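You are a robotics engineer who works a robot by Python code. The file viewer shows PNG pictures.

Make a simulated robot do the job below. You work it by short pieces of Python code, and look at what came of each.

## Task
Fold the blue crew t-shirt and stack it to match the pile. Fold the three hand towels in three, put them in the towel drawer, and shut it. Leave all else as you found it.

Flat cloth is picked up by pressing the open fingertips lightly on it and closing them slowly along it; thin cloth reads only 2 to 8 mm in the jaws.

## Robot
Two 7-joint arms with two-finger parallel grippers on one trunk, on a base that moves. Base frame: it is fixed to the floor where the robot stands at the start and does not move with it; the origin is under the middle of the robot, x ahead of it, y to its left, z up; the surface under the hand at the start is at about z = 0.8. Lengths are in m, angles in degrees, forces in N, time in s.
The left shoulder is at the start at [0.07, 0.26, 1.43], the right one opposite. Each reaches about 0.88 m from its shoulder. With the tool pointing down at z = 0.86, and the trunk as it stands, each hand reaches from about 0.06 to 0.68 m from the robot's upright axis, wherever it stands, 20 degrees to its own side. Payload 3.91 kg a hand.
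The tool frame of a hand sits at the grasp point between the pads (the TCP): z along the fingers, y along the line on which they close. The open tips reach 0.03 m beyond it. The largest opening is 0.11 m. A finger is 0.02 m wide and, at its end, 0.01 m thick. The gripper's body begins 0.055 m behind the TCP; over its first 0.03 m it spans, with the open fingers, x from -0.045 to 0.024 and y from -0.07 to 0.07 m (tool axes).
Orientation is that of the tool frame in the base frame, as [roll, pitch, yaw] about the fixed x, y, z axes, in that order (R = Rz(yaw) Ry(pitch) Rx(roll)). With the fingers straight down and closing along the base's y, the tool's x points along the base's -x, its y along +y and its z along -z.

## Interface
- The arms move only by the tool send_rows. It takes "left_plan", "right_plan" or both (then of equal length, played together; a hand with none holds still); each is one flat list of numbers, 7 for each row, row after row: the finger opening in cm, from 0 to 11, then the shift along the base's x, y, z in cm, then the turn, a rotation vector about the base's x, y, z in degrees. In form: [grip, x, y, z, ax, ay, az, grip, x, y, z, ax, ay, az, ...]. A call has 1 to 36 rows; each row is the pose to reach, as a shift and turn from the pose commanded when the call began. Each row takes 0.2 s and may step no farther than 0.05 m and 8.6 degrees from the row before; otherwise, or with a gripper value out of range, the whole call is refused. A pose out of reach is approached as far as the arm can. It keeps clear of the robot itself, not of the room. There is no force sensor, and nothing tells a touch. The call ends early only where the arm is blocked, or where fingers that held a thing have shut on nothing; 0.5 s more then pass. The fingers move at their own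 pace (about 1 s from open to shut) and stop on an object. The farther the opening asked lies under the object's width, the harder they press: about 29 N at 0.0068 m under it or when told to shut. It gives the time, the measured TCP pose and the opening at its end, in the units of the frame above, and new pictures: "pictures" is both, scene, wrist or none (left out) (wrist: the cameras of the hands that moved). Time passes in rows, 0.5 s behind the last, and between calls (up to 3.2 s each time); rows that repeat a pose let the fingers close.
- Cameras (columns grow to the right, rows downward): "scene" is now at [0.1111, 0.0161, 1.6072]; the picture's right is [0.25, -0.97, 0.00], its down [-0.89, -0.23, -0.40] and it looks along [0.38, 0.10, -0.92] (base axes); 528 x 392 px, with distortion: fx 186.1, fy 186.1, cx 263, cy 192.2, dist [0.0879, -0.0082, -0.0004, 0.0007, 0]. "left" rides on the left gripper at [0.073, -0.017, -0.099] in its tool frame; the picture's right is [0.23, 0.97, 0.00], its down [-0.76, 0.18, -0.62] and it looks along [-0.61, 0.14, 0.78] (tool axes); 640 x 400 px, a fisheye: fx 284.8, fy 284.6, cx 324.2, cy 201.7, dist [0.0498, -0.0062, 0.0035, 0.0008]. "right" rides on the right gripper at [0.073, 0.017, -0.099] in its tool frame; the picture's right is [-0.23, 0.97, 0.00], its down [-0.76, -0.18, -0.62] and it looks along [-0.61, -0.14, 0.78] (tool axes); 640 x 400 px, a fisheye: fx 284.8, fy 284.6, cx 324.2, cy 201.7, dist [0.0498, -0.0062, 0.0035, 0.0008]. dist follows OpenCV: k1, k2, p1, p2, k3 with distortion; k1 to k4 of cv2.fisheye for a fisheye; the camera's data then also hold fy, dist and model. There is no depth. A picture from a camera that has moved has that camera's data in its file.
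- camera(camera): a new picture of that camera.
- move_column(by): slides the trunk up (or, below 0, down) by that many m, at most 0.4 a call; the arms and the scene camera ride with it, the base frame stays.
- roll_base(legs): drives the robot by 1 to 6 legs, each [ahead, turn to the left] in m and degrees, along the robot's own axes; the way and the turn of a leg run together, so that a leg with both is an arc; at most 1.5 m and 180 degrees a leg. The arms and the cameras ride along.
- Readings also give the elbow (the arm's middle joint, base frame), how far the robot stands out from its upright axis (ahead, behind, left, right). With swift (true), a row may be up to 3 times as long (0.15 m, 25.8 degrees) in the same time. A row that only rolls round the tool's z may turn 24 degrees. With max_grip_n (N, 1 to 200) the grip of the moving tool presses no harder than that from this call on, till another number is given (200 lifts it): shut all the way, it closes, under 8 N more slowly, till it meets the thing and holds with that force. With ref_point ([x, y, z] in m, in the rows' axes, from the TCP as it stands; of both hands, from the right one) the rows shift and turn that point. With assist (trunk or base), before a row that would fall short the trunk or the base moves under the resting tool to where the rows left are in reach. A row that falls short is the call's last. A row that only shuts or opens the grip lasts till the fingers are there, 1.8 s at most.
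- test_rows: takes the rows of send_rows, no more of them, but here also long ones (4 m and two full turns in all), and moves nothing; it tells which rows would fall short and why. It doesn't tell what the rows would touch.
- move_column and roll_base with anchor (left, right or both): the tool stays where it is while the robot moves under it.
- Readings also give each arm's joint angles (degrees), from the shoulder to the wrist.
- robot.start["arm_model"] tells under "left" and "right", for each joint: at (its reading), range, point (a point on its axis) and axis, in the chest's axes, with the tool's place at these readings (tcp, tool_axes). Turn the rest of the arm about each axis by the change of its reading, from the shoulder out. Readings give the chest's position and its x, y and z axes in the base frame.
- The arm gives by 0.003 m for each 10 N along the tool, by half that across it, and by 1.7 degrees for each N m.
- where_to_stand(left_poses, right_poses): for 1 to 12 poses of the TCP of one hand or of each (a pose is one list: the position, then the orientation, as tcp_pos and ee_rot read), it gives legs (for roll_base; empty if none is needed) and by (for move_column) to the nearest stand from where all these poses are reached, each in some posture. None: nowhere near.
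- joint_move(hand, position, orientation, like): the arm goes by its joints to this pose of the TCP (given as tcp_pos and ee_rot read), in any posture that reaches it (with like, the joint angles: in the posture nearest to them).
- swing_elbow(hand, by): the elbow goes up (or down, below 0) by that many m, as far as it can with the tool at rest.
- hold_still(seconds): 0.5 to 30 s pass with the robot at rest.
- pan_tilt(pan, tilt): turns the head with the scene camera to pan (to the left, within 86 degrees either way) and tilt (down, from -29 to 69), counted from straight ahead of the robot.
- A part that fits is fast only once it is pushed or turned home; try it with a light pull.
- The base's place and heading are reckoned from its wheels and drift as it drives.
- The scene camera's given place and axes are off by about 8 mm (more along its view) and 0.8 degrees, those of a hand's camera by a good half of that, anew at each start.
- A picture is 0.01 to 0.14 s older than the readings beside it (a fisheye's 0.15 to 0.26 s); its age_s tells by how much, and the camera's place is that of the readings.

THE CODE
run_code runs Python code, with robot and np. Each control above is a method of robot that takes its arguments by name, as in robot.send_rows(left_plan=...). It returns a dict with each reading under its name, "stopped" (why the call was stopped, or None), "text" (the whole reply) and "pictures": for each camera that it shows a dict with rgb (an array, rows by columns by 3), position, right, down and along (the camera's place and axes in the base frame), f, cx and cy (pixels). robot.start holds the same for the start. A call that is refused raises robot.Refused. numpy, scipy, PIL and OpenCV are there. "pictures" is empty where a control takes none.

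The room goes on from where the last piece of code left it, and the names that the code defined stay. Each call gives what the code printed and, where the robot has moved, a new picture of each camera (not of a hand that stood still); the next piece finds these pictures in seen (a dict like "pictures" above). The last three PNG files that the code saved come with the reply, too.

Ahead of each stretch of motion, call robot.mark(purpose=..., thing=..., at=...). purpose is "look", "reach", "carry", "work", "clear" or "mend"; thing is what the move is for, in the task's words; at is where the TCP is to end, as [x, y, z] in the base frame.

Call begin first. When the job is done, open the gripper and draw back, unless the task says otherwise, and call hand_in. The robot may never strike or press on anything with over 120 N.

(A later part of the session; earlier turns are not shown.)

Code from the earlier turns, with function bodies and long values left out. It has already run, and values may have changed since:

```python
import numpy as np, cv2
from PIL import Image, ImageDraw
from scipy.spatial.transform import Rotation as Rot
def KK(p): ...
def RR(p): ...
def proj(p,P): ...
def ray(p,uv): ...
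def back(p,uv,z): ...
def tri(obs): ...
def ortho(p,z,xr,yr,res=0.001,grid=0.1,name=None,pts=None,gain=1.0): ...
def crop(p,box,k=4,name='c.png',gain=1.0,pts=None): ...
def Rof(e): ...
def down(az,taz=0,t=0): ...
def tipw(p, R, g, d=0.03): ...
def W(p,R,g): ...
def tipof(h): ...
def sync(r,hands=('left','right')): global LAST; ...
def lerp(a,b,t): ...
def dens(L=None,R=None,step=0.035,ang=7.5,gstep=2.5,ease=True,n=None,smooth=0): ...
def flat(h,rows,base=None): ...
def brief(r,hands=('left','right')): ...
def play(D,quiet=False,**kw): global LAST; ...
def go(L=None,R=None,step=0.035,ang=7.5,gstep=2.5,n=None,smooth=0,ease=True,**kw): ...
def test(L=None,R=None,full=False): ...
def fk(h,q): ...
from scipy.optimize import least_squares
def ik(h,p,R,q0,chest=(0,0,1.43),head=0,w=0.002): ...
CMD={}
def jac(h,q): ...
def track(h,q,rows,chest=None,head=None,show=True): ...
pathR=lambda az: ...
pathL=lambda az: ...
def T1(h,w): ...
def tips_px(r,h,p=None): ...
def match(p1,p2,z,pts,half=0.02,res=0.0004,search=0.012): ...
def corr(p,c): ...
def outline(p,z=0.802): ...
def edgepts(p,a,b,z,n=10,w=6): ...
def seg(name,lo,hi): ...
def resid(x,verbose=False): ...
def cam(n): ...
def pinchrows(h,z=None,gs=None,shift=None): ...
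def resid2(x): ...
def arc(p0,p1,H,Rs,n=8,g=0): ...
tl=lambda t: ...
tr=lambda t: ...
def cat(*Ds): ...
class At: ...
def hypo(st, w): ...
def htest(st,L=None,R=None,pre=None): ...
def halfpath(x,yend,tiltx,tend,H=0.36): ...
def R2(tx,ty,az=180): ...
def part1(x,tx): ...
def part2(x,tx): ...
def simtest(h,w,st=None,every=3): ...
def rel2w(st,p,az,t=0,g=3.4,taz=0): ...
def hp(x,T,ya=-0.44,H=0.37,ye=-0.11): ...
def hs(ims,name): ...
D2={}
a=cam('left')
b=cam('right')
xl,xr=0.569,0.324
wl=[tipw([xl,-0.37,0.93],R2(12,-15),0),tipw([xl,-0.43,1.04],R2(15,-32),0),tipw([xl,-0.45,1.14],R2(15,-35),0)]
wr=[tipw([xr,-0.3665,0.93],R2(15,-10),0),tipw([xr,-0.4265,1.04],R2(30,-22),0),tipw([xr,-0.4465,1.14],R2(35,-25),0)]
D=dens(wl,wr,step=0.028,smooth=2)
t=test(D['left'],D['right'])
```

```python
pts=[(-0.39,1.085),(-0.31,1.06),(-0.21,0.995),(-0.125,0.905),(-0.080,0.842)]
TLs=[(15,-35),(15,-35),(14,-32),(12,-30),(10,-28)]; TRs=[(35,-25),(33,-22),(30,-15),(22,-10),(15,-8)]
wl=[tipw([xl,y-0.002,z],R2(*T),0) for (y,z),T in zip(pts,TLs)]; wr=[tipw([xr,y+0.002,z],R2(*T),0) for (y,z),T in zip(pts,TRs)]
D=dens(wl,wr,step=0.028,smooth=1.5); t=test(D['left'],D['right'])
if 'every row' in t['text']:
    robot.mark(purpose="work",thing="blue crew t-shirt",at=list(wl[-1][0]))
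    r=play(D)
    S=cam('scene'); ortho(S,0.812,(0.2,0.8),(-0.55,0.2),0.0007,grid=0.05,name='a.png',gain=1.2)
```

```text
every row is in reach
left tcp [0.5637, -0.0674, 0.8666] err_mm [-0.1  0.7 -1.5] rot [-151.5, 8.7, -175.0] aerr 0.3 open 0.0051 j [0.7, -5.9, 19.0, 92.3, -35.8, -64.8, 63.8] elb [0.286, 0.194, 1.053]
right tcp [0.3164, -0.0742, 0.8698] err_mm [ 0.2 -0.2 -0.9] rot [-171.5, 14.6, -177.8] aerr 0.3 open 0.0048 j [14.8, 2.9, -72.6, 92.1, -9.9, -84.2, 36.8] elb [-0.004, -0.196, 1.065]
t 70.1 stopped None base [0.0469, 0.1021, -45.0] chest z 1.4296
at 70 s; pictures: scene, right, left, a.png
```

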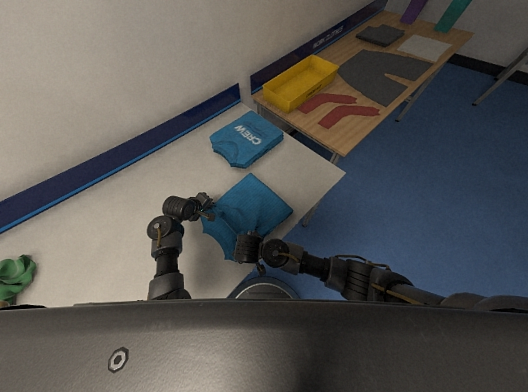

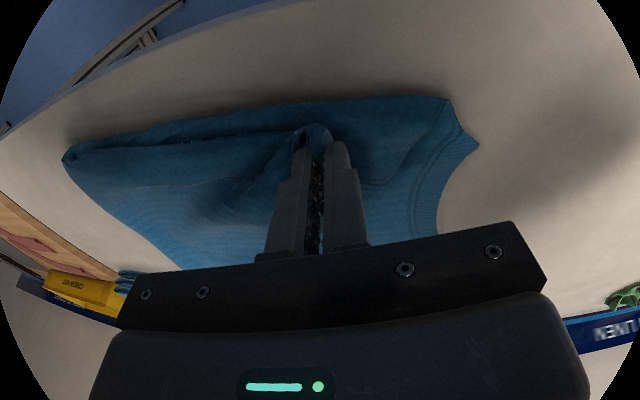

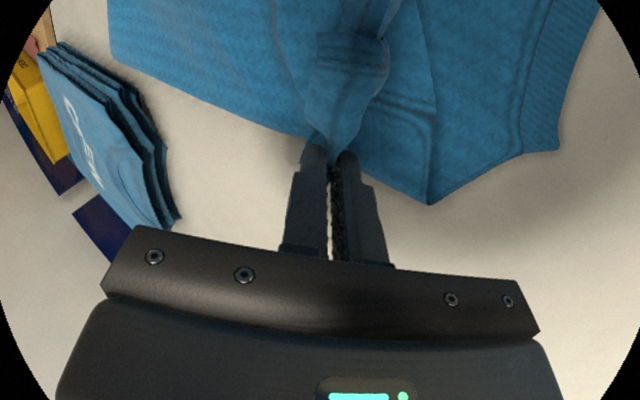

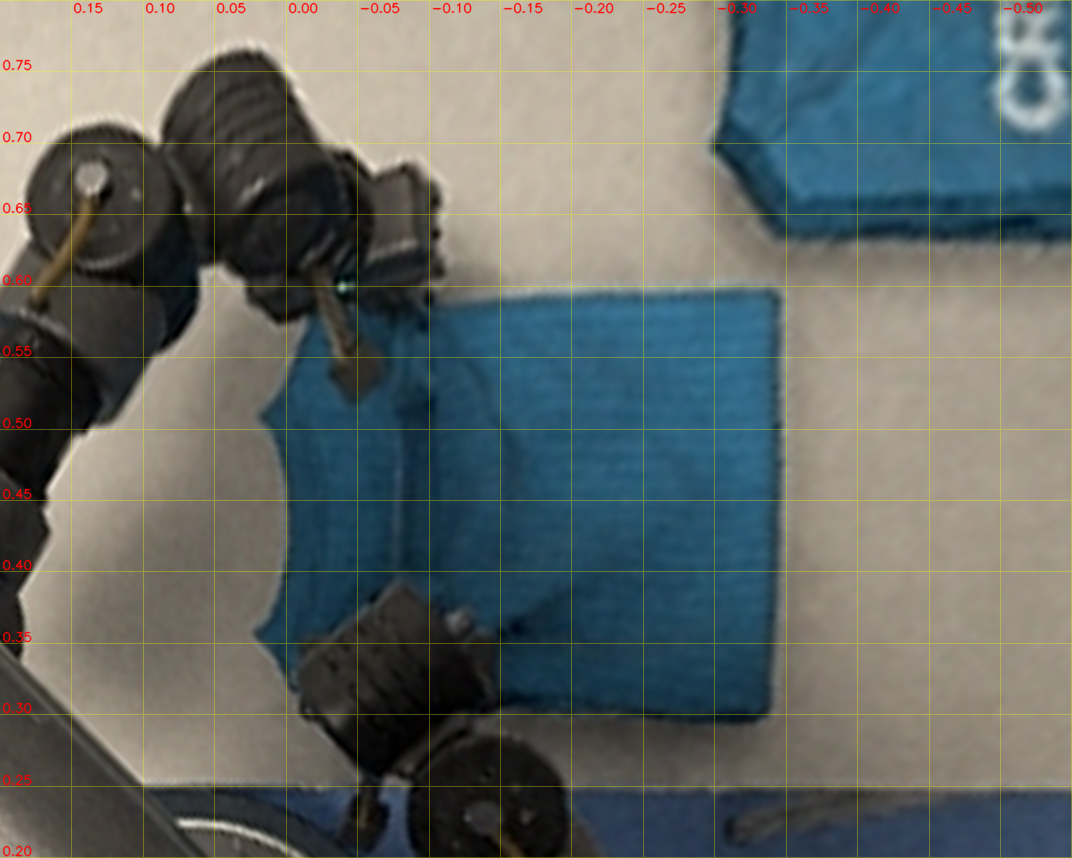

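```python
wl=[tipw([xl,-0.072,0.834],R2(10,-28),0),tipw([xl,-0.068,0.834],R2(10,-22),3.4),tipw([xl,-0.055,0.828],R2(8,-5),4.8),tipw([xl,0.015,0.826],R2(8,0),4.8),tipw([xl+0.01,0.04,0.90],R2(12,0),4.8)]
wr=[tipw([xr,-0.068,0.833],R2(12,-8),0),tipw([xr,-0.064,0.832],R2(10,-5),3.4),tipw([xr,-0.052,0.826],R2(8,0),4.8),tipw([xr,0.008,0.824],R2(8,5),4.8),tipw([xr,0.0,0.90],R2(12,5),4.8)]
D=dens(wl,wr,step=0.022,gstep=1.3); t=test(D['left'],D['right'])
if 'every row' in t['text']:
    robot.mark(purpose="clear",thing="blue crew t-shirt",at=list(wl[-1][0]))
    r=play(D)
    S=cam('scene'); ortho(S,0.812,(0.2,0.8),(-0.55,0.2),0.0007,grid=0.05,name='a.png',gain=1.2)
```

```text
every row is in reach
left tcp [0.5734, 0.0402, 0.928] err_mm [ 0.6  0.2 -1.3] rot [179.8, 12.1, -180.0] aerr 0.2 open 0.0483 j [-2.1, 4.1, 7.5, 109.6, -20.9, -99.3, 58.6] elb [0.317, 0.249, 1.051]
right tcp [0.3179, -0.0028, 0.9278] err_mm [ 0.1 -0.2 -1.4] rot [174.7, 11.9, 179.0] aerr 0.2 open 0.0488 j [54.7, -12.4, -106.9, 93.5, -70.7, -42.6, 146.1] elb [0.198, -0.257, 1.212]
t 75.7 stopped None base [0.0469, 0.1021, -45.0] chest z 1.4294
at 76 s; pictures: scene, right, left, a.png
```

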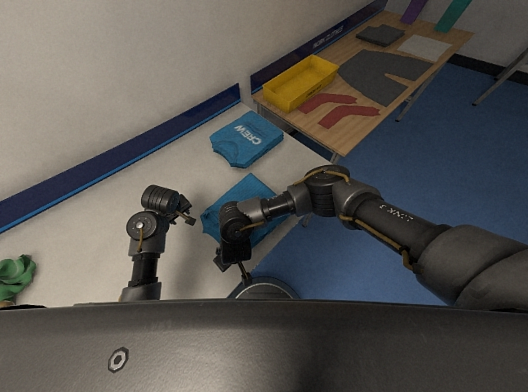

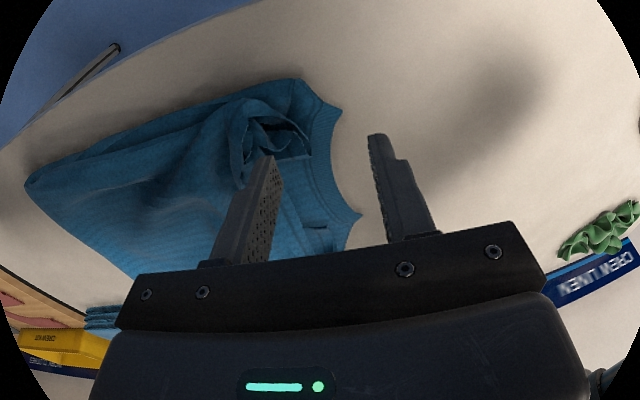

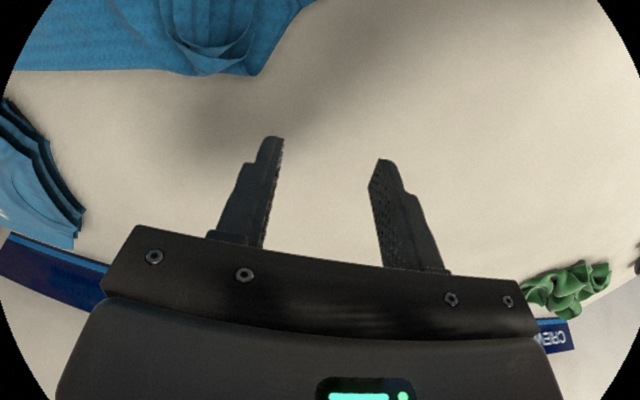

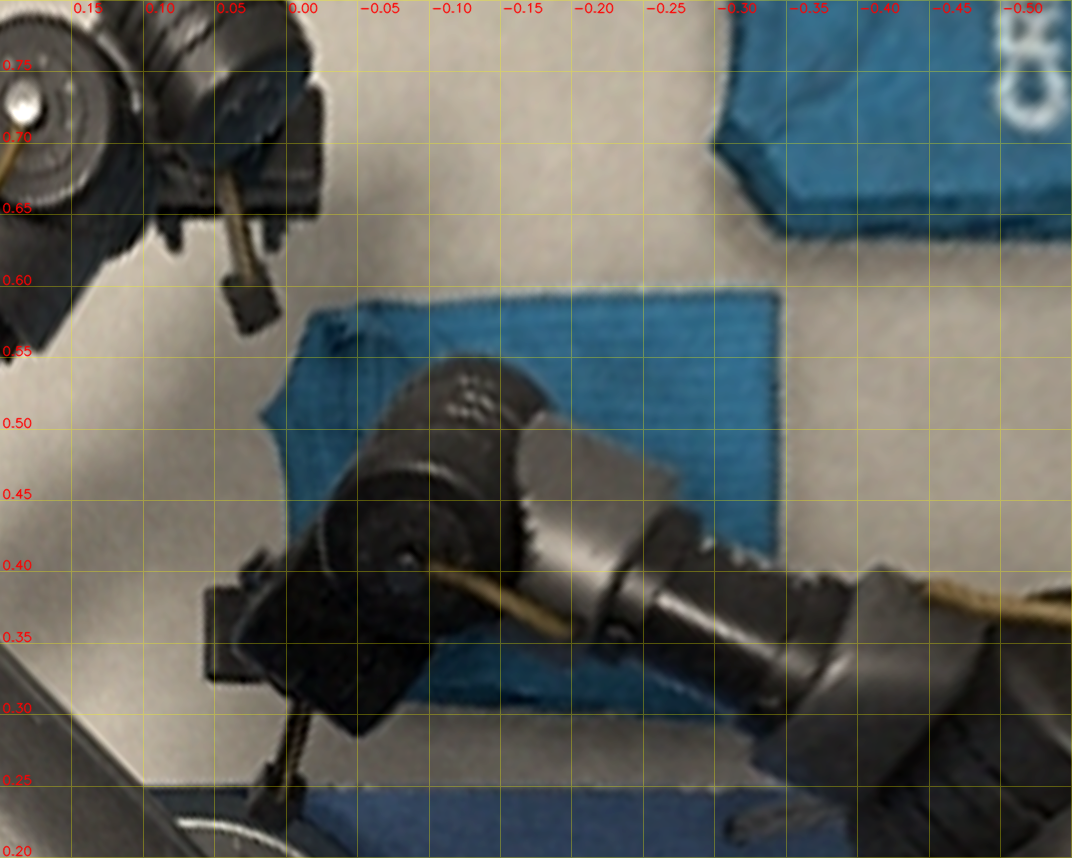

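```python
a=cam('left'); b=cam('right')
crop(b,(10,60,380,300),4,'a.png',1.9); crop(a,(60,0,340,100),5,'b.png',1.4)
```

```text
at 76 s; pictures: a.png, b.png
```

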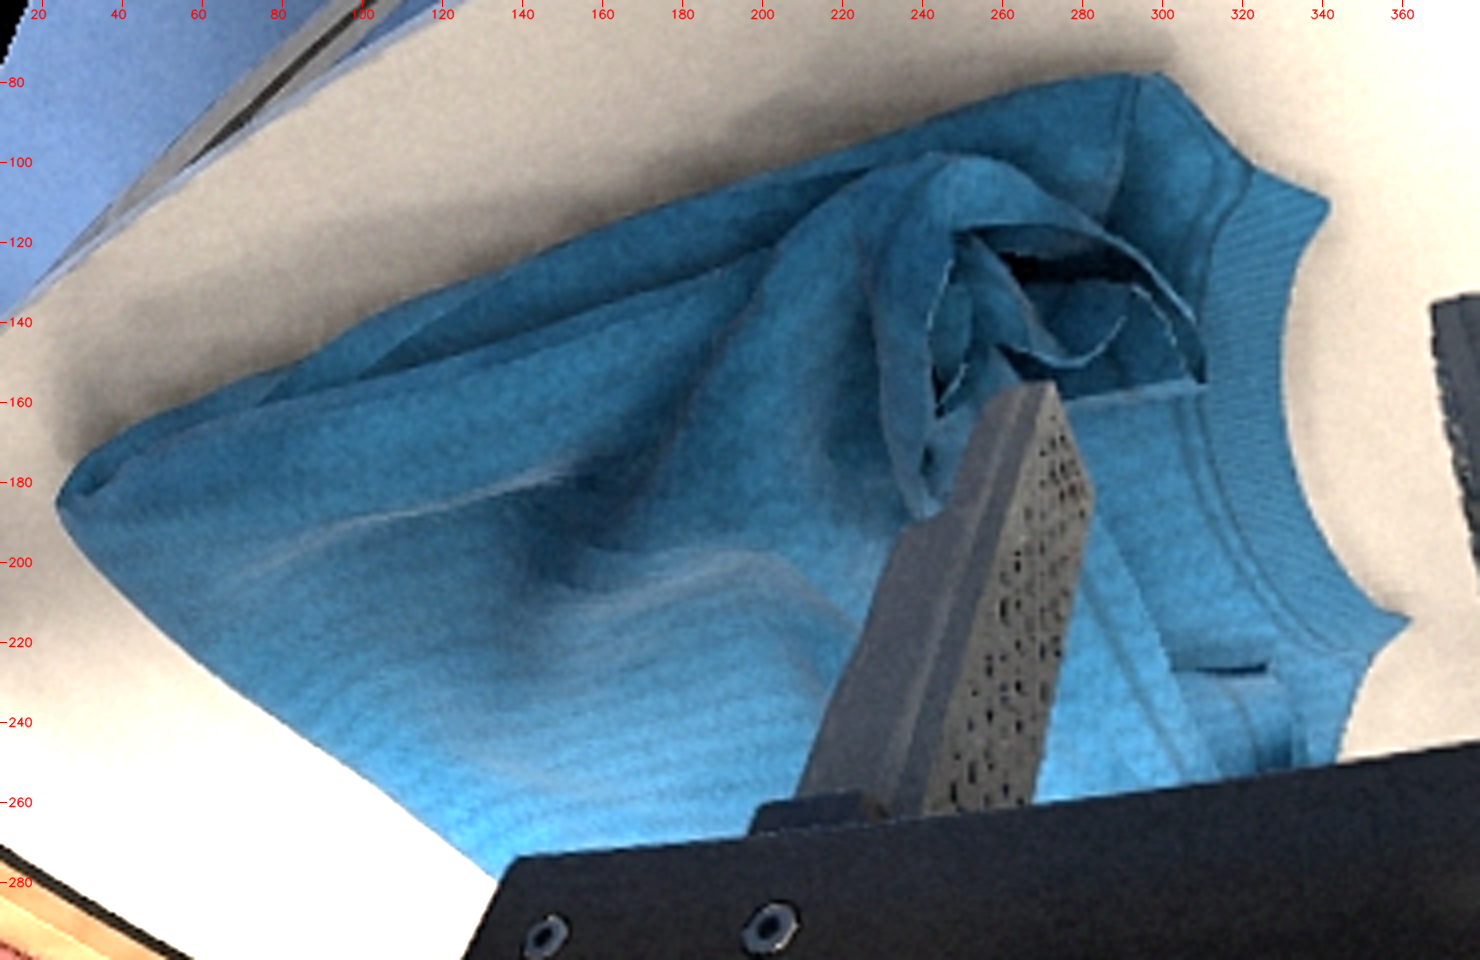

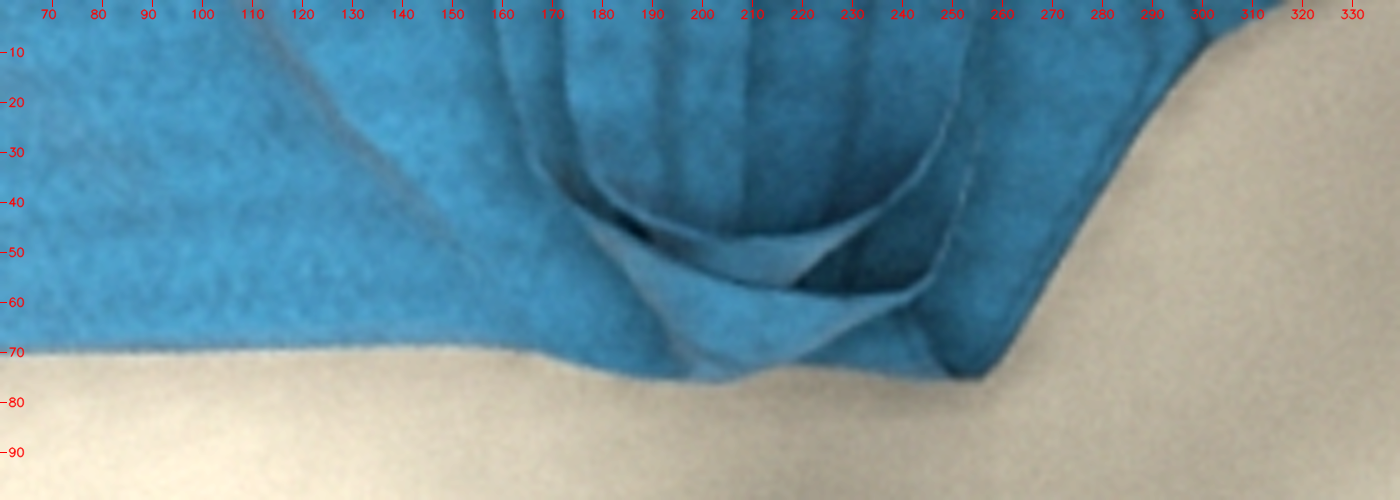

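```python
print(b['position'],a['position'])
for z in (0.815,0.83,0.845): print(z,back(b,[[248,98],[248,118],[228,150],[240,190],[310,155],[275,150],[300,235],[25,185]],z)[:,:2].round(3).tolist())
for z in (0.815,0.83,0.845): print(z,back(a,[[160,5],[168,35],[200,72],[215,58],[250,50],[253,10],[257,74]],z)[:,:2].round(3).tolist())
hs([ortho(b,0.82,(0.25,0.62),(-0.38,0.06),0.0005,grid=0.05,gain=1.8),ortho(a,0.82,(0.45,0.65),(-0.2,0.06),0.0005,grid=0.05,gain=1.3)],'a.png')
crop(S,(195,180,255,240),14,'b.png',1.4)
```

```text
[0.2247 0.0094 1.0146] [0.4806 0.0203 1.0109]
0.815 [[0.316, -0.047], [0.333, -0.054], [0.357, -0.083], [0.407, -0.095], [0.388, -0.017], [0.372, -0.044], [0.505, -0.061], [0.301, -0.34]]
0.83 [[0.31, -0.043], [0.325, -0.049], [0.347, -0.076], [0.393, -0.087], [0.375, -0.015], [0.361, -0.04], [0.484, -0.056], [0.295, -0.314]]
0.845 [[0.303, -0.039], [0.317, -0.044], [0.337, -0.069], [0.38, -0.079], [0.363, -0.013], [0.35, -0.036], [0.463, -0.051], [0.29, -0.288]]
0.815 [[0.536, -0.093], [0.558, -0.087], [0.587, -0.062], [0.573, -0.05], [0.563, -0.023], [0.533, -0.024], [0.581, -0.017]]
0.83 [[0.531, -0.084], [0.552, -0.079], [0.578, -0.056], [0.566, -0.044], [0.556, -0.02], [0.529, -0.021], [0.573, -0.014]]
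0.845 [[0.527, -0.076], [0.546, -0.071], [0.57, -0.049], [0.559, -0.039], [0.55, -0.017], [0.525, -0.017], [0.566, -0.011]]
at 76 s; pictures: a.png, b.png
```

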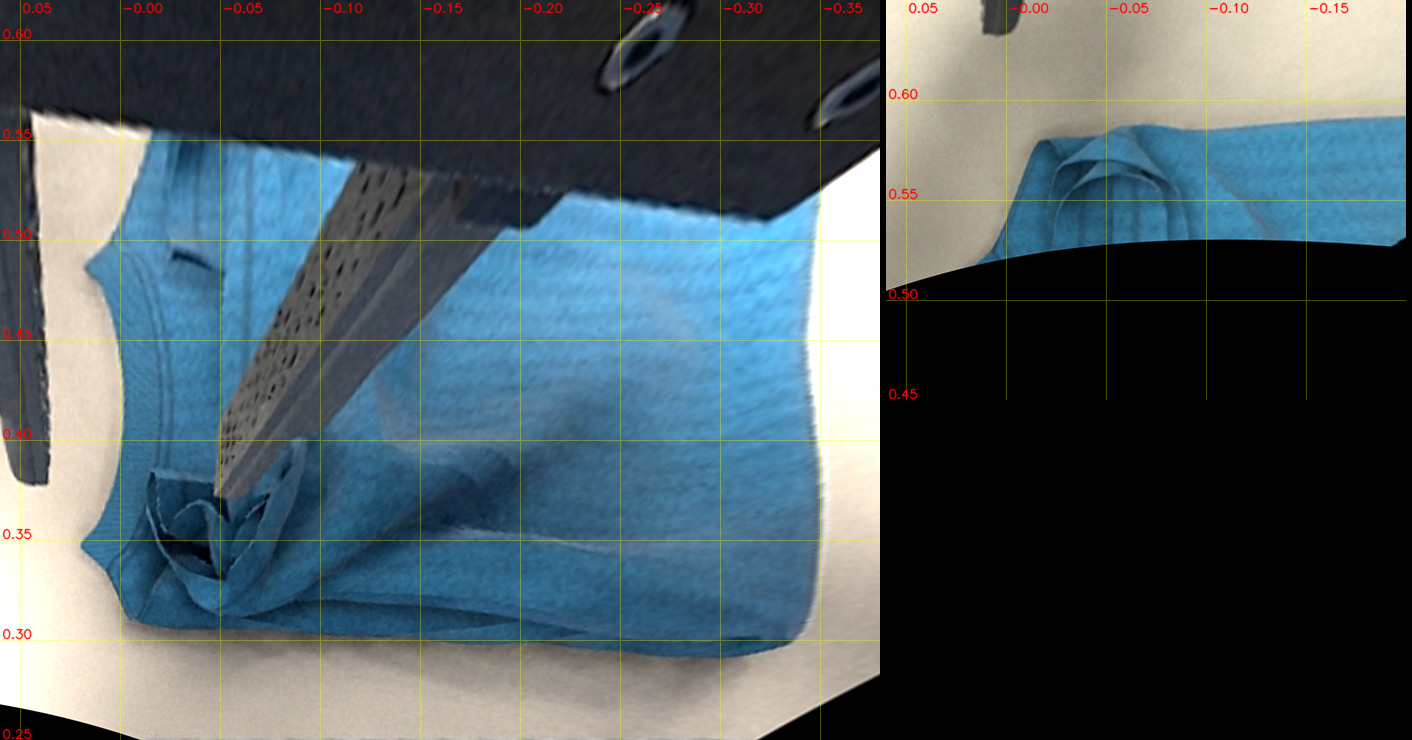

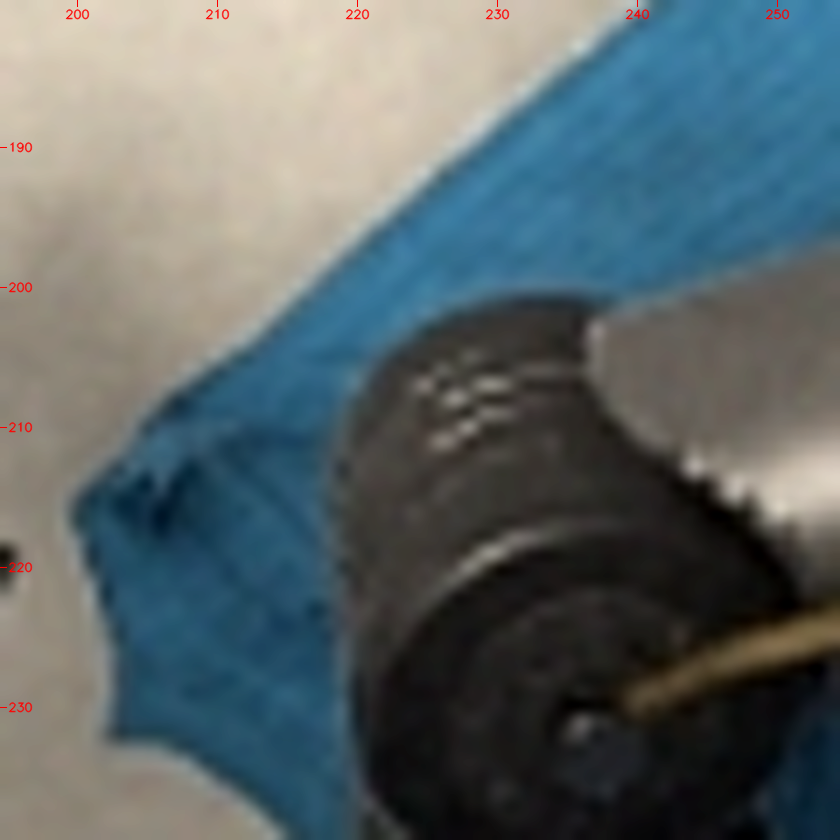

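```python
wl=[tipw([0.555,-0.06,0.885],R2(8,-5),1.5),tipw([0.55,-0.125,0.86],R2(5,-12),1.5),tipw([0.55,-0.118,0.820],R2(5,-12),1.5),tipw([0.55,-0.015,0.818],R2(5,-12),1.5),tipw([0.565,0.02,0.89],R2(10,-5),2.5)]
wr=[tipw([0.35,-0.07,0.89],R2(12,0),1.5),tipw([0.362,-0.13,0.865],R2(12,-5),1.5),tipw([0.362,-0.122,0.822],R2(10,-5),1.5),tipw([0.358,-0.018,0.819],R2(10,-3),1.5),tipw([0.335,-0.01,0.89],R2(12,3),2.5)]
D=dens(wl,wr,step=0.028,smooth=0.5); t=test(D['left'],D['right'])
if 'every row' in t['text']:
    robot.mark(purpose="mend",thing="blue crew t-shirt",at=list(wl[-1][0]))
    r=play(D)
    a=cam('left'); b=cam('right')
    hs([ortho(b,0.82,(0.25,0.62),(-0.38,0.06),0.0005,grid=0.05,gain=1.8),ortho(a,0.82,(0.45,0.65),(-0.2,0.06),0.0005,grid=0.05,gain=1.3)],'a.png')
```

```text
every row is in reach
left tcp [0.5596, 0.0228, 0.9181] err_mm [-0.2  0.2 -1.3] rot [-175.1, 10.0, -179.0] aerr 0.2 open 0.0232 j [-1.9, -2.5, 14.8, 108.5, -29.8, -95.7, 60.1] elb [0.289, 0.22, 1.05]
right tcp [0.3289, -0.012, 0.9186] err_mm [ 0.1 -0.5 -0.7] rot [176.8, 11.9, 179.3] aerr 0.2 open 0.0237 j [52.9, -12.4, -104.9, 89.3, -71.7, -44.2, 141.9] elb [0.193, -0.252, 1.204]
t 79.5 stopped None base [0.0469, 0.1021, -45.0] chest z 1.4294
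at 79 s; pictures: scene, right, left, a.png
```

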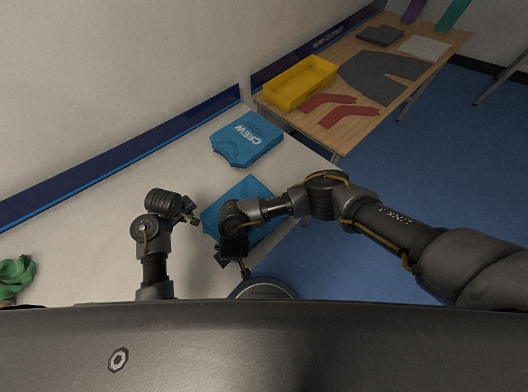

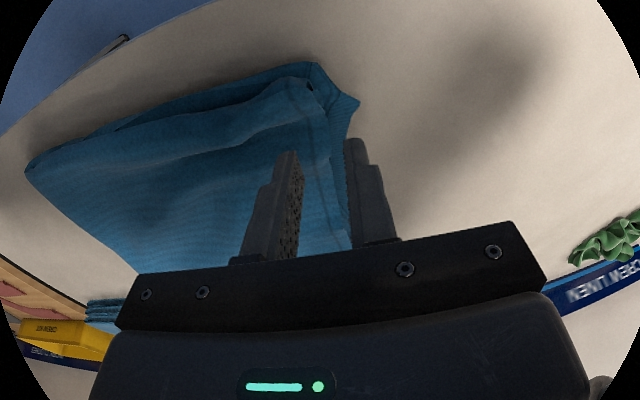

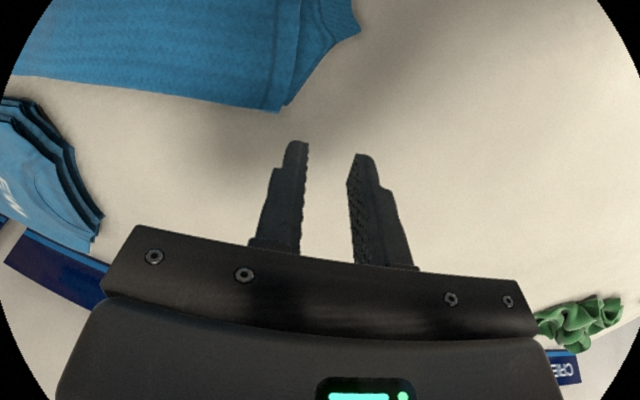

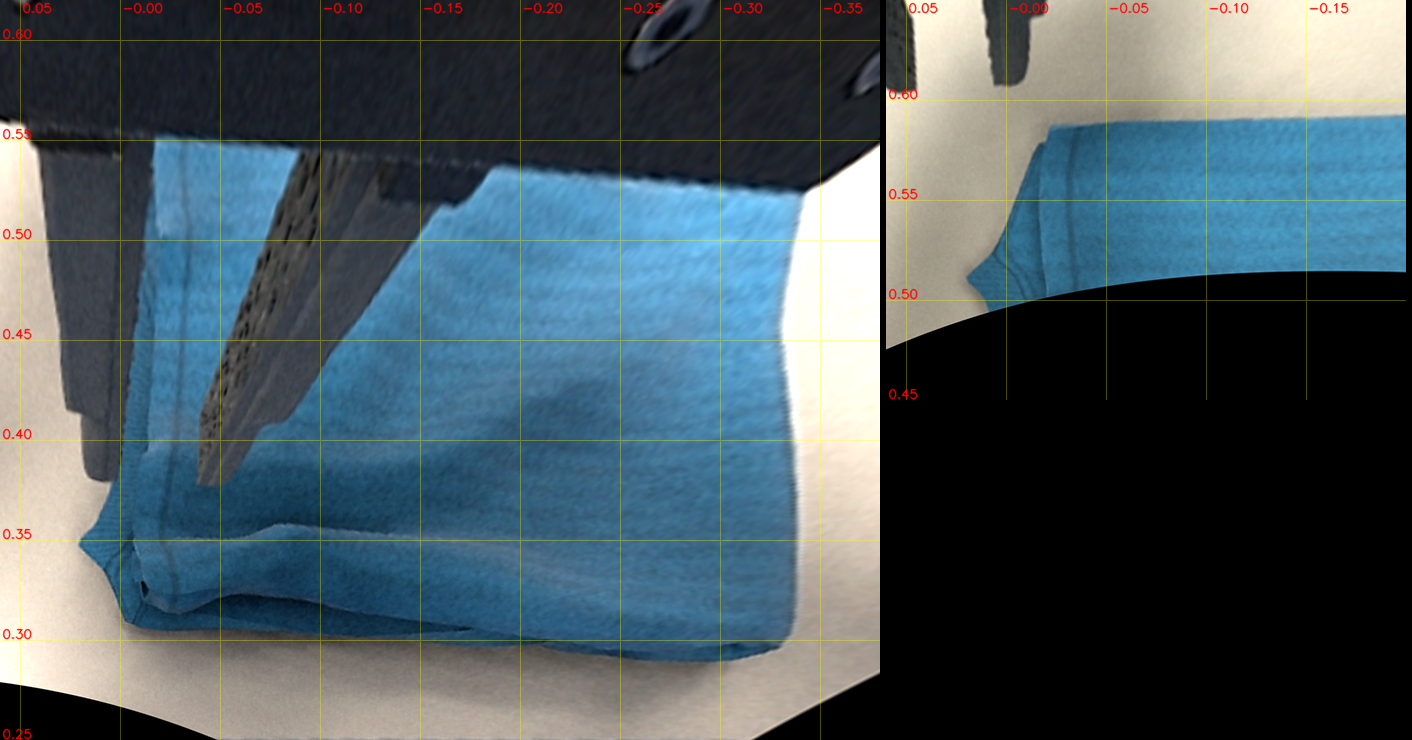

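```python
def drive(legs,start=None,n=20):
    x,y,h=start or LAST['robot x, y, heading']; P=[]
    for d,t in legs:
        for i in range(n):
            hm=np.radians(h+t/n/2); x+=d/n*np.cos(hm); y+=d/n*np.sin(hm); h+=t/n; P.append((x,y,h))
    P=np.array(P); mast=np.array([[-0.05,0.11],[-0.05,-0.11],[-0.21,0.11],[-0.21,-0.11]])
    mx=max((p[0]+mast[:,0]*np.cos(np.radians(p[2]))-mast[:,1]*np.sin(np.radians(p[2]))).max() for p in P)
    leg=min(np.hypot(P[:,0]-0.305,P[:,1]+0.63).min(),np.hypot(P[:,0]-0.305,P[:,1]-0.945).min())
    print('end',P[-1].round(3),'mast max x %.3f'%mx,'nearest leg %.3f'%leg); return P[-1]
drive([[0.06,-45],[0.12,0],[0.19,80]])
drive([[0.08,-42],[0.11,0],[0.18,77]])
def flippath(yg,yp,xs=0.94):
    return [tipw([0.575,yg,0.88],down(90,180,5),6.5),tipw([0.575,yg,0.804],down(90,180,7),6.5),tipw([0.555,yg,0.806],down(90,180,20),1),tipw([0.5,yg,0.95],down(90,0,10),0),tipw([0.48,yg,1.08],down(90,0,35),0),
            tipw([0.62,(yg+yp)/2,1.16],down(90,0,45),0),tipw([xs,yp,1.16],down(90,0,55),0),tipw([0.80,yp,1.02],down(90,0,50),0),tipw([0.675,yp,0.895],down(90,0,45),0),tipw([0.60,yp,0.89],down(90,0,10),4)]
for st in ((0.17,-0.21,-10,0),(0.15,-0.2,-10,0),(0.16,-0.2,-15,0)):
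    print(st,htest(st,flippath(-0.05,-0.358),None))
    for h,w in (('right',flippath(-0.295,-0.603)),('left',flippath(-0.05,-0.358))):
        qs=track(h,[10,0,-25,90,30,-95,75] if h=='right' else [0,0,0,100,-20,-100,-70],dens(**{h[0].upper():w},step=0.06,ang=15)[h][-22:] if False else w,chest=(st[0],st[1],1.43),head=st[2],show=(st[0]==0.17))
```

```text
end [  0.182  -0.206 -10.   ] mast max x 0.179 nearest leg 0.442
end [  0.195  -0.204 -10.   ] mast max x 0.192 nearest leg 0.440
(0.17, -0.21, -10, 0) left hand would fall short: row 5, 6, 7, 8, 9, 10 (row 5: joint 4 at its end (1 is at the shoulder); short by 0.085 m and 19.0 degrees; another posture of the arm reaches the last pose; with assist the robot looks for a place from which the rows are in reach)
right [ 0.578 -0.295  0.91 ] q [  16.   -7.  -45.   83.   33. -106.   92.] elb [ 0.326 -0.431  1.077] err 0.000 0.0
right [ 0.579 -0.295  0.834] q [ 14. -13. -35.  66.  30. -91.  87.] elb [ 0.322 -0.395  1.083] err 0.000 0.0
right [ 0.565 -0.295  0.834] q [ 19. -16. -30.  56.  28. -99.  86.] elb [ 0.352 -0.384  1.098] err 0.000 0.0
right [ 0.495 -0.295  0.98 ] q [  17.   10.  -71.  116.   33. -110.  120.] elb [ 0.308 -0.536  1.073] err 0.000 0.0
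right [ 0.463 -0.295  1.105] q [  39.   13.  -94.  141.    6. -115.  171.] elb [ 0.417 -0.573  1.138] err 0.024 7.1
right [ 0.599 -0.449  1.181] q [  45.   36.  -77.  142.   44. -103.  121.] elb [ 0.391 -0.712  1.205] err 0.000 0.0
right [ 0.915 -0.603  1.177] q [ 58. -23.  47.  69.  25. -59.  16.] elb [ 0.525 -0.409  1.259] err 0.000 0.0
right [ 0.777 -0.603  1.039] q [ 31. -23.  44.  91.  -4. -67.  38.] elb [ 0.416 -0.388  1.136] err 0.016 1.4
right [ 0.654 -0.603  0.916] q [ 15. -23.  53.  93. -30. -60.  53.] elb [ 0.325 -0.374  1.089] err 0.001 0.1
right [ 0.595 -0.603  0.92 ] q [  8.  -2.  10.  97.   6. -95.  64.] elb [ 0.277 -0.489  1.06 ] err 0.000 0.0
left [ 0.578 -0.05   0.91 ] q [  -2.   -6.    5.  107.  -16. -110.  -69.] elb [ 0.292 -0.006  1.053] err 0.000 0.0
left [ 0.579 -0.05   0.834] q [ -2.  -3.   3.  92. -16. -97. -66.] elb [0.301 0.012 1.051] err 0.000 0.0
left [ 0.565 -0.05   0.834] q [   3.   -6.    7.   85.  -16. -108.  -70.] elb [ 0.327 -0.009  1.055] err 0.000 0.0
left [ 0.495 -0.05   0.98 ] q [ -20.   -4.   -2.  135.  -23. -106.  -59.] elb [0.182 0.023 1.065] err 0.000 0.0
left [ 0.463 -0.05   1.105] q [ -26.    6.  -11.  144.  -44. -107.  -29.] elb [0.152 0.094 1.079] err 0.106 18.6
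left [ 0.599 -0.204  1.181] q [   9.  -21.  -18.  138.  -67. -115.  -17.] elb [ 0.34  -0.121  1.088] err 0.041 12.4
left [ 0.915 -0.358  1.177] q [ 76.  -6. -79.  51. -43. -63.  31.] elb [ 0.629 -0.1    1.345] err 0.000 0.0
left [ 0.777 -0.358  1.039] q [ 60.  -4. -84.  69. -45. -78.  44.] elb [ 0.594 -0.078  1.243] err 0.000 0.0
left [ 0.654 -0.358  0.916] q [ 49.  -7. -98.  69. -37. -80.  51.] elb [ 0.543 -0.09   1.181] err 0.000 0.0
left [ 0.595 -0.358  0.92 ] q [ 32. -14. -44.  62. -76. -85.  41.] elb [ 0.472 -0.111  1.134] err 0.000 0.0
(0.15, -0.2, -10, 0) left hand would fall short: row 5, 6, 7, 8, 9, 10 (row 5: joint 4 at its end (1 is at the shoulder); short by 0.072 m and 16.0 degrees; another posture of the arm reaches the last pose; with assist the robot looks for a place from which the rows are in reach)
(0.16, -0.2, -15, 0) left hand would fall short: row 5, 6, 7, 8, 9, 10 (row 5: joint 4 at its end (1 is at the shoulder); short by 0.09 m and 20.0 degrees; another posture of the arm reaches the last pose; with assist the robot looks for a place from which the rows are in reach)
at 79 s; pictures: scene
```

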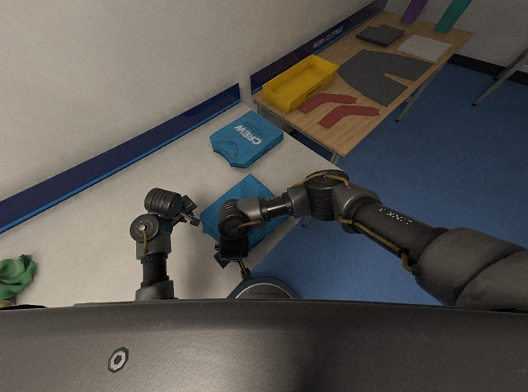

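```python
legs=[[0.06,-47],[0.125,0],[0.16,82]]; e=drive(legs); stp=(e[0],e[1],e[2],0)
wl=hypo(stp,[tipw([0.575,-0.05,0.90],down(90,0,3),6.5)]); wr=hypo(stp,[tipw([0.58,-0.295,0.90],down(90,0,3),6.5)])
print(wl[0][0],wr[0][0])
q,ep,er,_=ik('right',wr[0][0],wr[0][1],[12,0,-40,88,20,-102,95],chest=LAST['chest position'],head=-45); print(q,ep,er)
robot.mark(purpose="reach",thing="blue crew t-shirt",at=[0.58,-0.295,0.93])
try:
    r=robot.joint_move(hand='right',position=list(wr[0][0]),orientation=list(wr[0][1].as_euler('xyz',degrees=True)),like=list(q)); sync(r,['right']); brief(r)
    D=dens(wl,None,ang=8.4); test(D['left'])
except robot.Refused as ex: print('refused',ex)
```

```text
end [  0.156  -0.191 -10.   ] mast max x 0.186 nearest leg 0.463
[ 0.4696 -0.0216  0.9294] [ 0.3331 -0.2251  0.9294]
[  13.7898   -3.6036  -41.7434   91.8845   22.4919 -102.9838   99.7408] 6.463916049341311e-07 0.00012735201434803603
left tcp [0.56, 0.0232, 0.9178] err_mm [ 0.2  0.6 -1.6] rot [-175.0, 10.0, -179.0] aerr 0.2 open 0.0232 j [-1.9, -2.5, 14.8, 108.5, -29.8, -95.7, 60.1] elb [0.289, 0.22, 1.05]
right tcp [0.333, -0.2248, 0.9295] err_mm [0. 0. 0.] rot [177.2, -0.3, 54.9] aerr 0.0 open 0.0237 j [13.8, -3.9, -41.6, 91.8, 23.0, -103.1, 99.1] elb [0.026, -0.175, 1.069]
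t 82.2 stopped None base [0.0469, 0.1021, -45.0] chest z 1.4291
every row is in reach
at 82 s; pictures: scene, right
```

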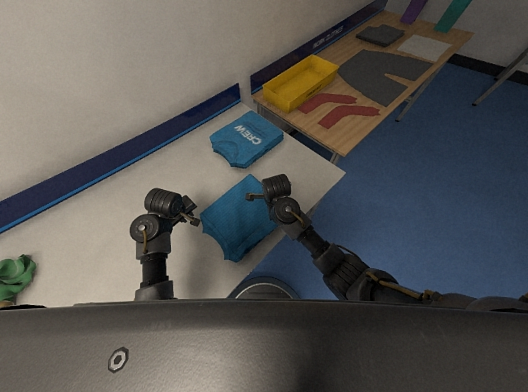

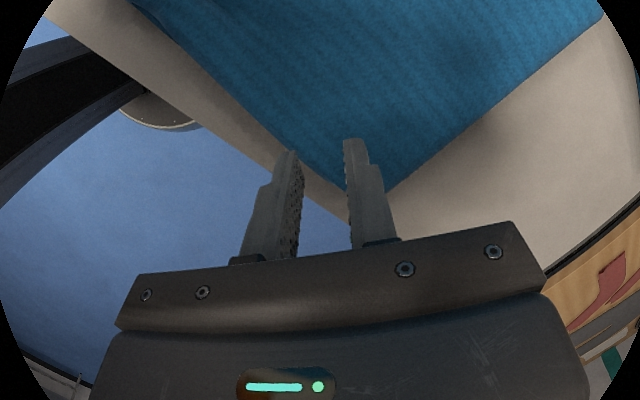

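```python
robot.mark(purpose="reach",thing="blue crew t-shirt",at=[0.575,-0.05,0.93])
r=go(wl,[W(CMD['right'][0],CMD['right'][1],6.5)],ang=8.4,quiet=True)
r=robot.roll_base(legs=legs); sync(r); brief(r)
S=cam('scene'); ortho(S,0.815,(0.2,1.1),(-0.8,0.2),0.0009,grid=0.05,name='a.png',gain=1.2)
a=cam('left'); b=cam('right')
hs([ortho(a,0.812,(0.4,0.7),(-0.2,0.08),0.0005,grid=0.05,gain=1.2),ortho(b,0.812,(0.4,0.7),(-0.45,-0.17),0.0005,grid=0.05,gain=1.4)],'b.png')
```

```text
left tcp [0.5697, -0.0427, 0.9282] err_mm [0. 0. 0.] rot [176.9, 0.0, 91.4] aerr 0.0 open 0.064 j [-3.3, -7.9, 4.6, 111.4, -29.1, -106.3, -57.0] elb [0.267, 0.007, 1.053]
right tcp [0.5797, -0.2877, 0.9295] err_mm [0. 0. 0.] rot [176.9, 0.0, 91.1] aerr 0.0 open 0.0637 j [14.0, -3.7, -42.1, 91.7, 23.1, -103.0, 99.5] elb [0.303, -0.43, 1.0701]
t 93.4 stopped None base [0.1564, -0.1865, -9.0] chest z 1.4292
at 93 s; pictures: scene, right, left, a.png, b.png
```

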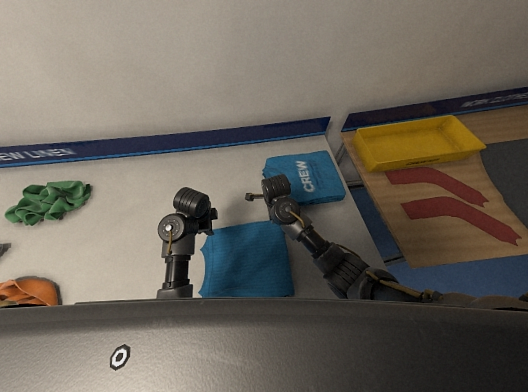

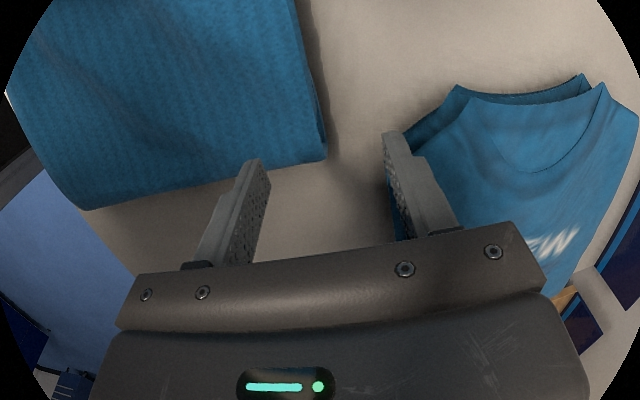

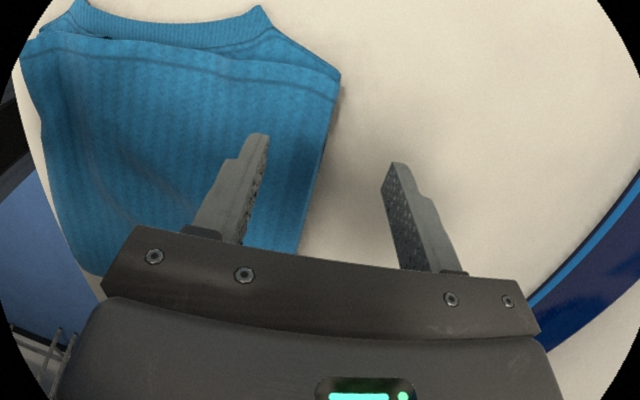

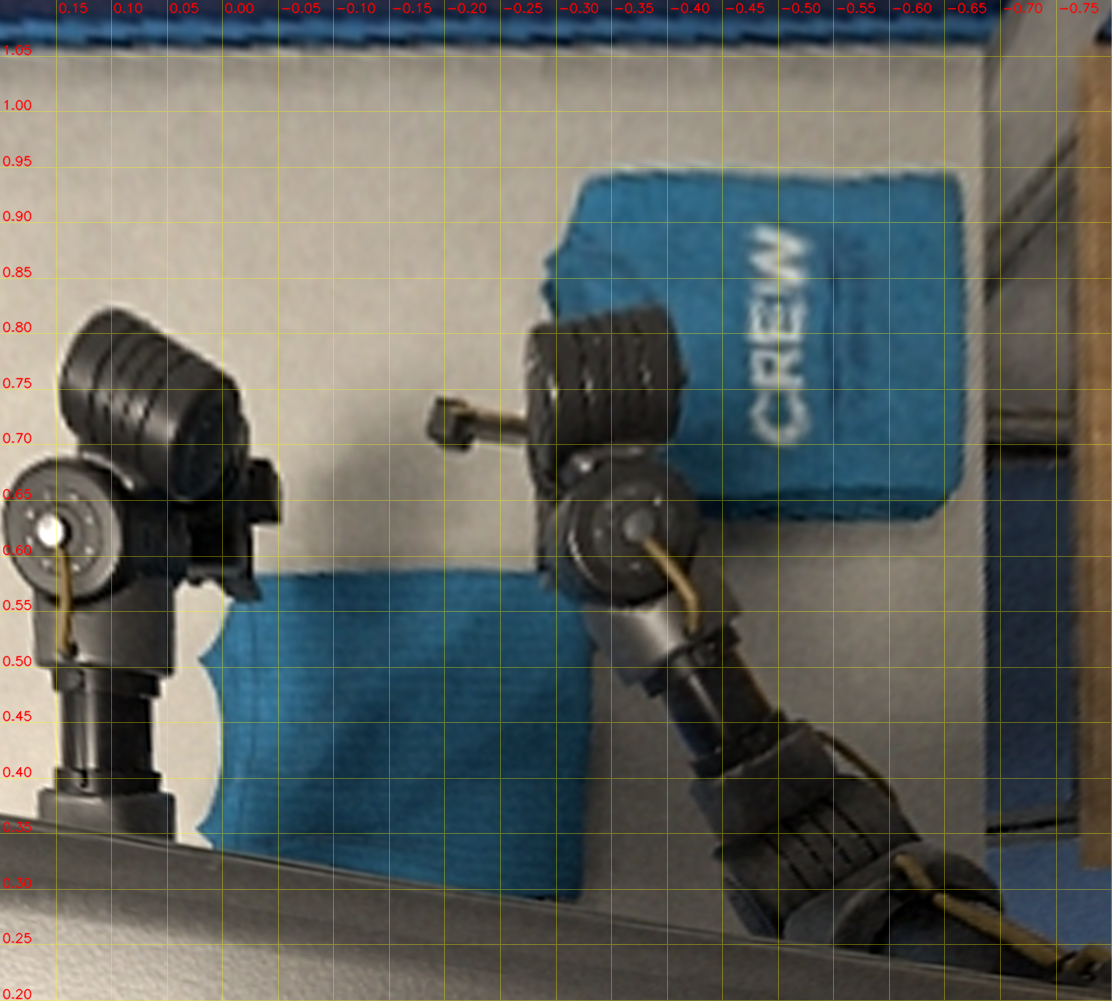

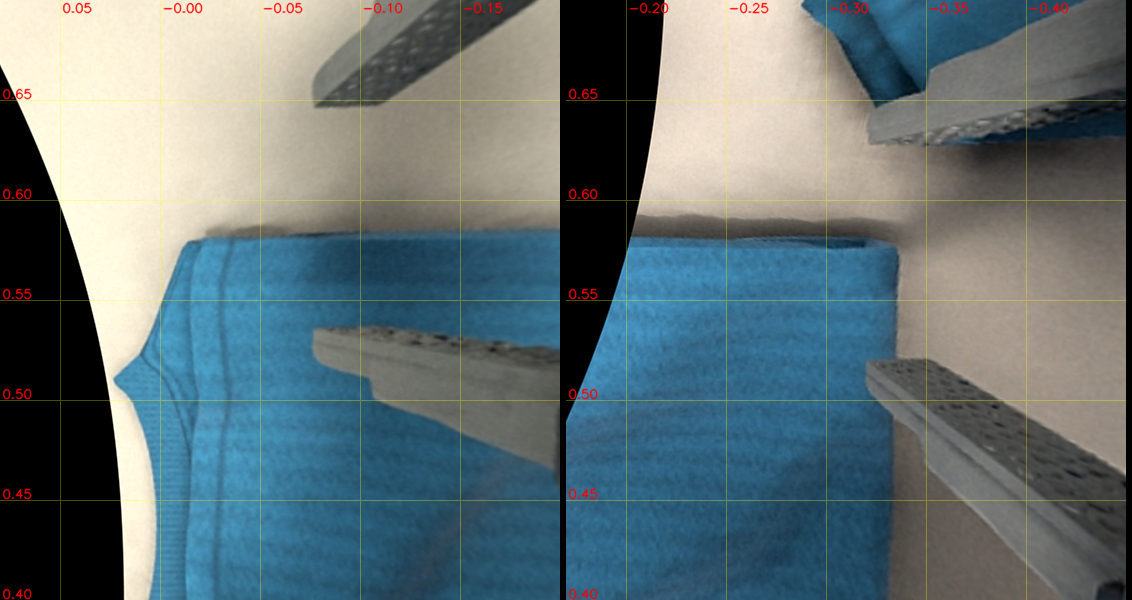

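```python
def scoop(y,xi,xo,zi=0.8085,zo=0.8008,tmax=20,g=None,dz=0):
    dx=xo-xi; t=min(tmax,np.degrees(np.arctan2(zi-zo,dx))); w=dx/np.cos(np.radians(t))
    R=down(90,180,t); ax=np.array([np.cos(np.radians(t)),0,-np.sin(np.radians(t))])
    c=np.array([xo,y,zo+dz])-ax*w/2
    return tipw(c,R,w*100 if g is None else g)
yl,yr=-0.048,-0.292
pre={h:[scoop(y,0.540,0.596,dz=0.035),scoop(y,0.540,0.596)] for h,y in (('left',yl),('right',yr))}
cl={h:[scoop(y,0.540,xo) for xo in (0.588,0.580,0.572,0.564,0.557)]+[scoop(y,0.541,0.554,g=0,dz=0.001)]*4 for h,y in (('left',yl),('right',yr))}
def carry(y,yp):
    return [tipw([0.555,y+0.005,0.86],down(90,180,8),0),tipw([0.60,y+0.02,0.99],down(90,0,20),0),tipw([0.68,y+0.02,1.11],down(90,0,40),0),tipw([0.76,y-0.06,1.16],down(90,0,48),0),
            tipw([0.935,yp,1.16],down(90,0,57),0),tipw([0.80,yp,1.02],down(90,0,50),0),tipw([0.675,yp,0.895],down(90,0,45),0),tipw([0.60,yp,0.89],down(90,0,10),4)]
test(pre['left']+cl['left']+carry(yl,-0.354),pre['right']+cl['right']+carry(yr,-0.598));
```

```text
right hand would fall short: row 1, 2, 3, 4, 5, 6, 7, 8, 9, 10, 11, 12 (row 1: the arm would meet the robot's body; short by 0.019 m and 3.0 degrees; another posture of the arm reaches the last pose; with assist the robot looks for a place from which the rows are in reach)
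at 93 s; pictures: scene
```

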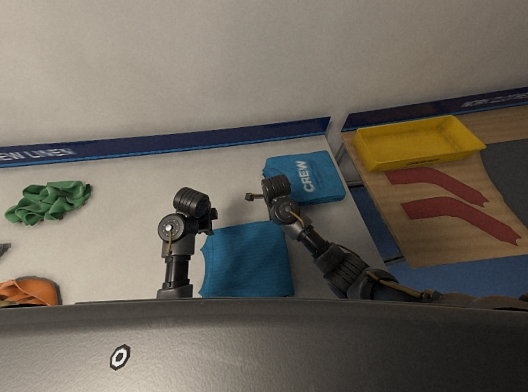

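```python
def family(h,w,q0=None,j=4,vals=(-70,-50,-30,-10,10,30,50,70)):
    p,R,_=w; ch=np.array(LAST['chest position']); B=Rot.from_euler('z',LAST['robot x, y, heading'][2],degrees=True); pc=B.inv().apply(p-ch); Rc=B.inv()*R
    q0=np.array(LAST[h+'_joint angles'] if q0 is None else q0,float); out={}
    for v in vals:
        def f(q):
            a,b,_=fk(h,q); return np.r_[(a-pc)*100,(b*Rc.inv()).as_rotvec()*30,(q[j]-v)*0.3]
        s=least_squares(f,q0); out[v]=s.x; print(v,s.x.round(0),'elb',fk(h,s.x)[2][3].round(3),'res %.2f'%np.linalg.norm(s.fun))
    return out
family('right',CMD['right']); print(); family('right',cl['right'][-1]);
simtest('right',pre['right']+cl['right'][-1:],every=1)
```

```text
-70 [  13.  -18.   -5.   85.  -70. -108.  157.] elb [ 0.178 -0.138 -0.343] res 0.00
-50 [  11.  -14.  -13.   89.  -50. -105.  144.] elb [ 0.168 -0.161 -0.353] res 0.00
-30 [  10.  -11.  -21.   91.  -30. -103.  132.] elb [ 0.164 -0.18  -0.359] res 0.00
-10 [  11.   -7.  -29.   92.  -10. -103.  120.] elb [ 0.166 -0.196 -0.362] res 0.00
10 [  12.   -5.  -37.   92.   10. -103.  107.] elb [ 0.175 -0.209 -0.361] res 0.00
30 [  15.   -3.  -45.   91.   30. -103.   95.] elb [ 0.189 -0.217 -0.358] res 0.00
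50 [  19.   -2.  -53.   89.   50. -105.   83.] elb [ 0.208 -0.221 -0.351] res 0.00
70 [  23.   -2.  -61.   85.   70. -108.   70.] elb [ 0.232 -0.22  -0.341] res 0.00

-70 [ 31. -12. -15.  37. -70. -88. 170.] elb [ 0.283 -0.176 -0.302] res 0.00
-50 [ 23. -14. -10.  50. -50. -98. 148.] elb [ 0.24  -0.166 -0.326] res 0.00
-30 [  19.  -14.  -13.   56.  -30. -100.  130.] elb [ 0.219 -0.163 -0.335] res 0.00
-10 [  18.  -14.  -19.   59.  -10. -100.  114.] elb [ 0.209 -0.162 -0.339] res 0.00
10 [  18.  -14.  -24.   59.   10. -100.   99.] elb [ 0.208 -0.159 -0.339] res 0.00
30 [  19.  -15.  -29.   56.   30. -100.   83.] elb [ 0.214 -0.151 -0.334] res 0.00
50 [ 22. -17. -31.  50.  50. -98.  65.] elb [ 0.226 -0.135 -0.322] res 0.00
70 [ 26. -23. -22.  37.  70. -88.  43.] elb [ 0.249 -0.1   -0.294] res 0.00
right right hand would fall short: row 2, 3, 4, 5 (row 2: the arm would meet the robot's body; short by 0.031 m and 4.0 degrees; another posture of the arm reaches the last pose; with assist the robot looks
   1   tcp_rel [ 0.43 -0.03 -0.54] q [  14.   -7.  -37.   82.   22. -101.   96.] elb [ 0.18 -0.19 -0.36]
   2 * tcp_rel [ 0.43 -0.04 -0.57] q [ 14. -10. -33.  72.  21. -97.  94.] elb [ 0.19 -0.18 -0.35]
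   3   tcp_rel [ 0.42 -0.04 -0.6 ] q [ 15. -12. -30.  66.  20. -94.  93.] elb [ 0.19 -0.17 -0.35]
   4   tcp_rel [ 0.42 -0.04 -0.6 ] q [ 16. -13. -28.  63.  20. -97.  92.] elb [ 0.2  -0.16 -0.34]
   5   tcp_rel [ 0.41 -0.04 -0.6 ] q [  18.  -14.  -26.   58.   19. -100.   92.] elb [ 0.21 -0.16 -0.34]
at 93 s; pictures: scene
```

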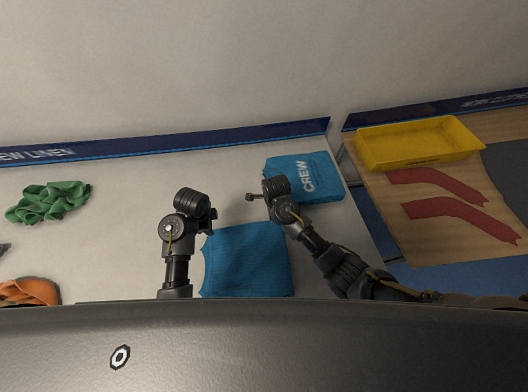

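```python
def side(w,a,dz=0):
    p,R,g=w; t=p+R.apply([0,0,0.03]); ax=R.apply([0,1,0]); ax=ax*np.sign(ax[0])
    return tipw(t+[0,0,dz],Rot.from_rotvec(ax*np.radians(a))*R,g)
for a_ in (10,14,18,22):
    w=[side(x,a_) for x in pre['right']+cl['right']]
    print(a_,w[0][1].apply([0,0,1]).round(2),T1('right',w+carry(yr,-0.598)))
for hd in (-4,0,3):
    print(hd,htest((0.1564,-0.1865,hd,0),pre['left']+cl['left'],pre['right']+cl['right'])[:200])
```

```text
10 [-0.13  0.17 -0.98] right hand would fall short: row 1, 2, 3, 4, 5, 6, 7, 8, 9, 10, 11, 12 (row 1: the arm would meet the robot's body; short by 0.036 m and 8.0 degrees; 
14 [-0.13  0.24 -0.96] right hand would fall short: row 1, 2, 3, 4, 5, 6, 7, 8, 9, 10, 11, 12 (row 1: the arm would meet the robot's body; short by 0.04 m and 12.0 degrees; 
18 [-0.13  0.31 -0.94] right hand would fall short: row 1, 2, 3, 4, 5, 6, 7, 8, 9, 10, 11, 12 (row 1: the arm would meet the robot's body; short by 0.045 m and 15.0 degrees;
22 [-0.13  0.37 -0.92] right hand would fall short: row 1, 2, 3, 4, 5, 6, 7, 8, 9, 10, 11, 12 (row 1: the arm would meet the robot's body; short by 0.047 m and 18.0 degrees;
-4 every row is in reach
0 every row is in reach
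3 every row is in reach
at 93 s; pictures: scene
```

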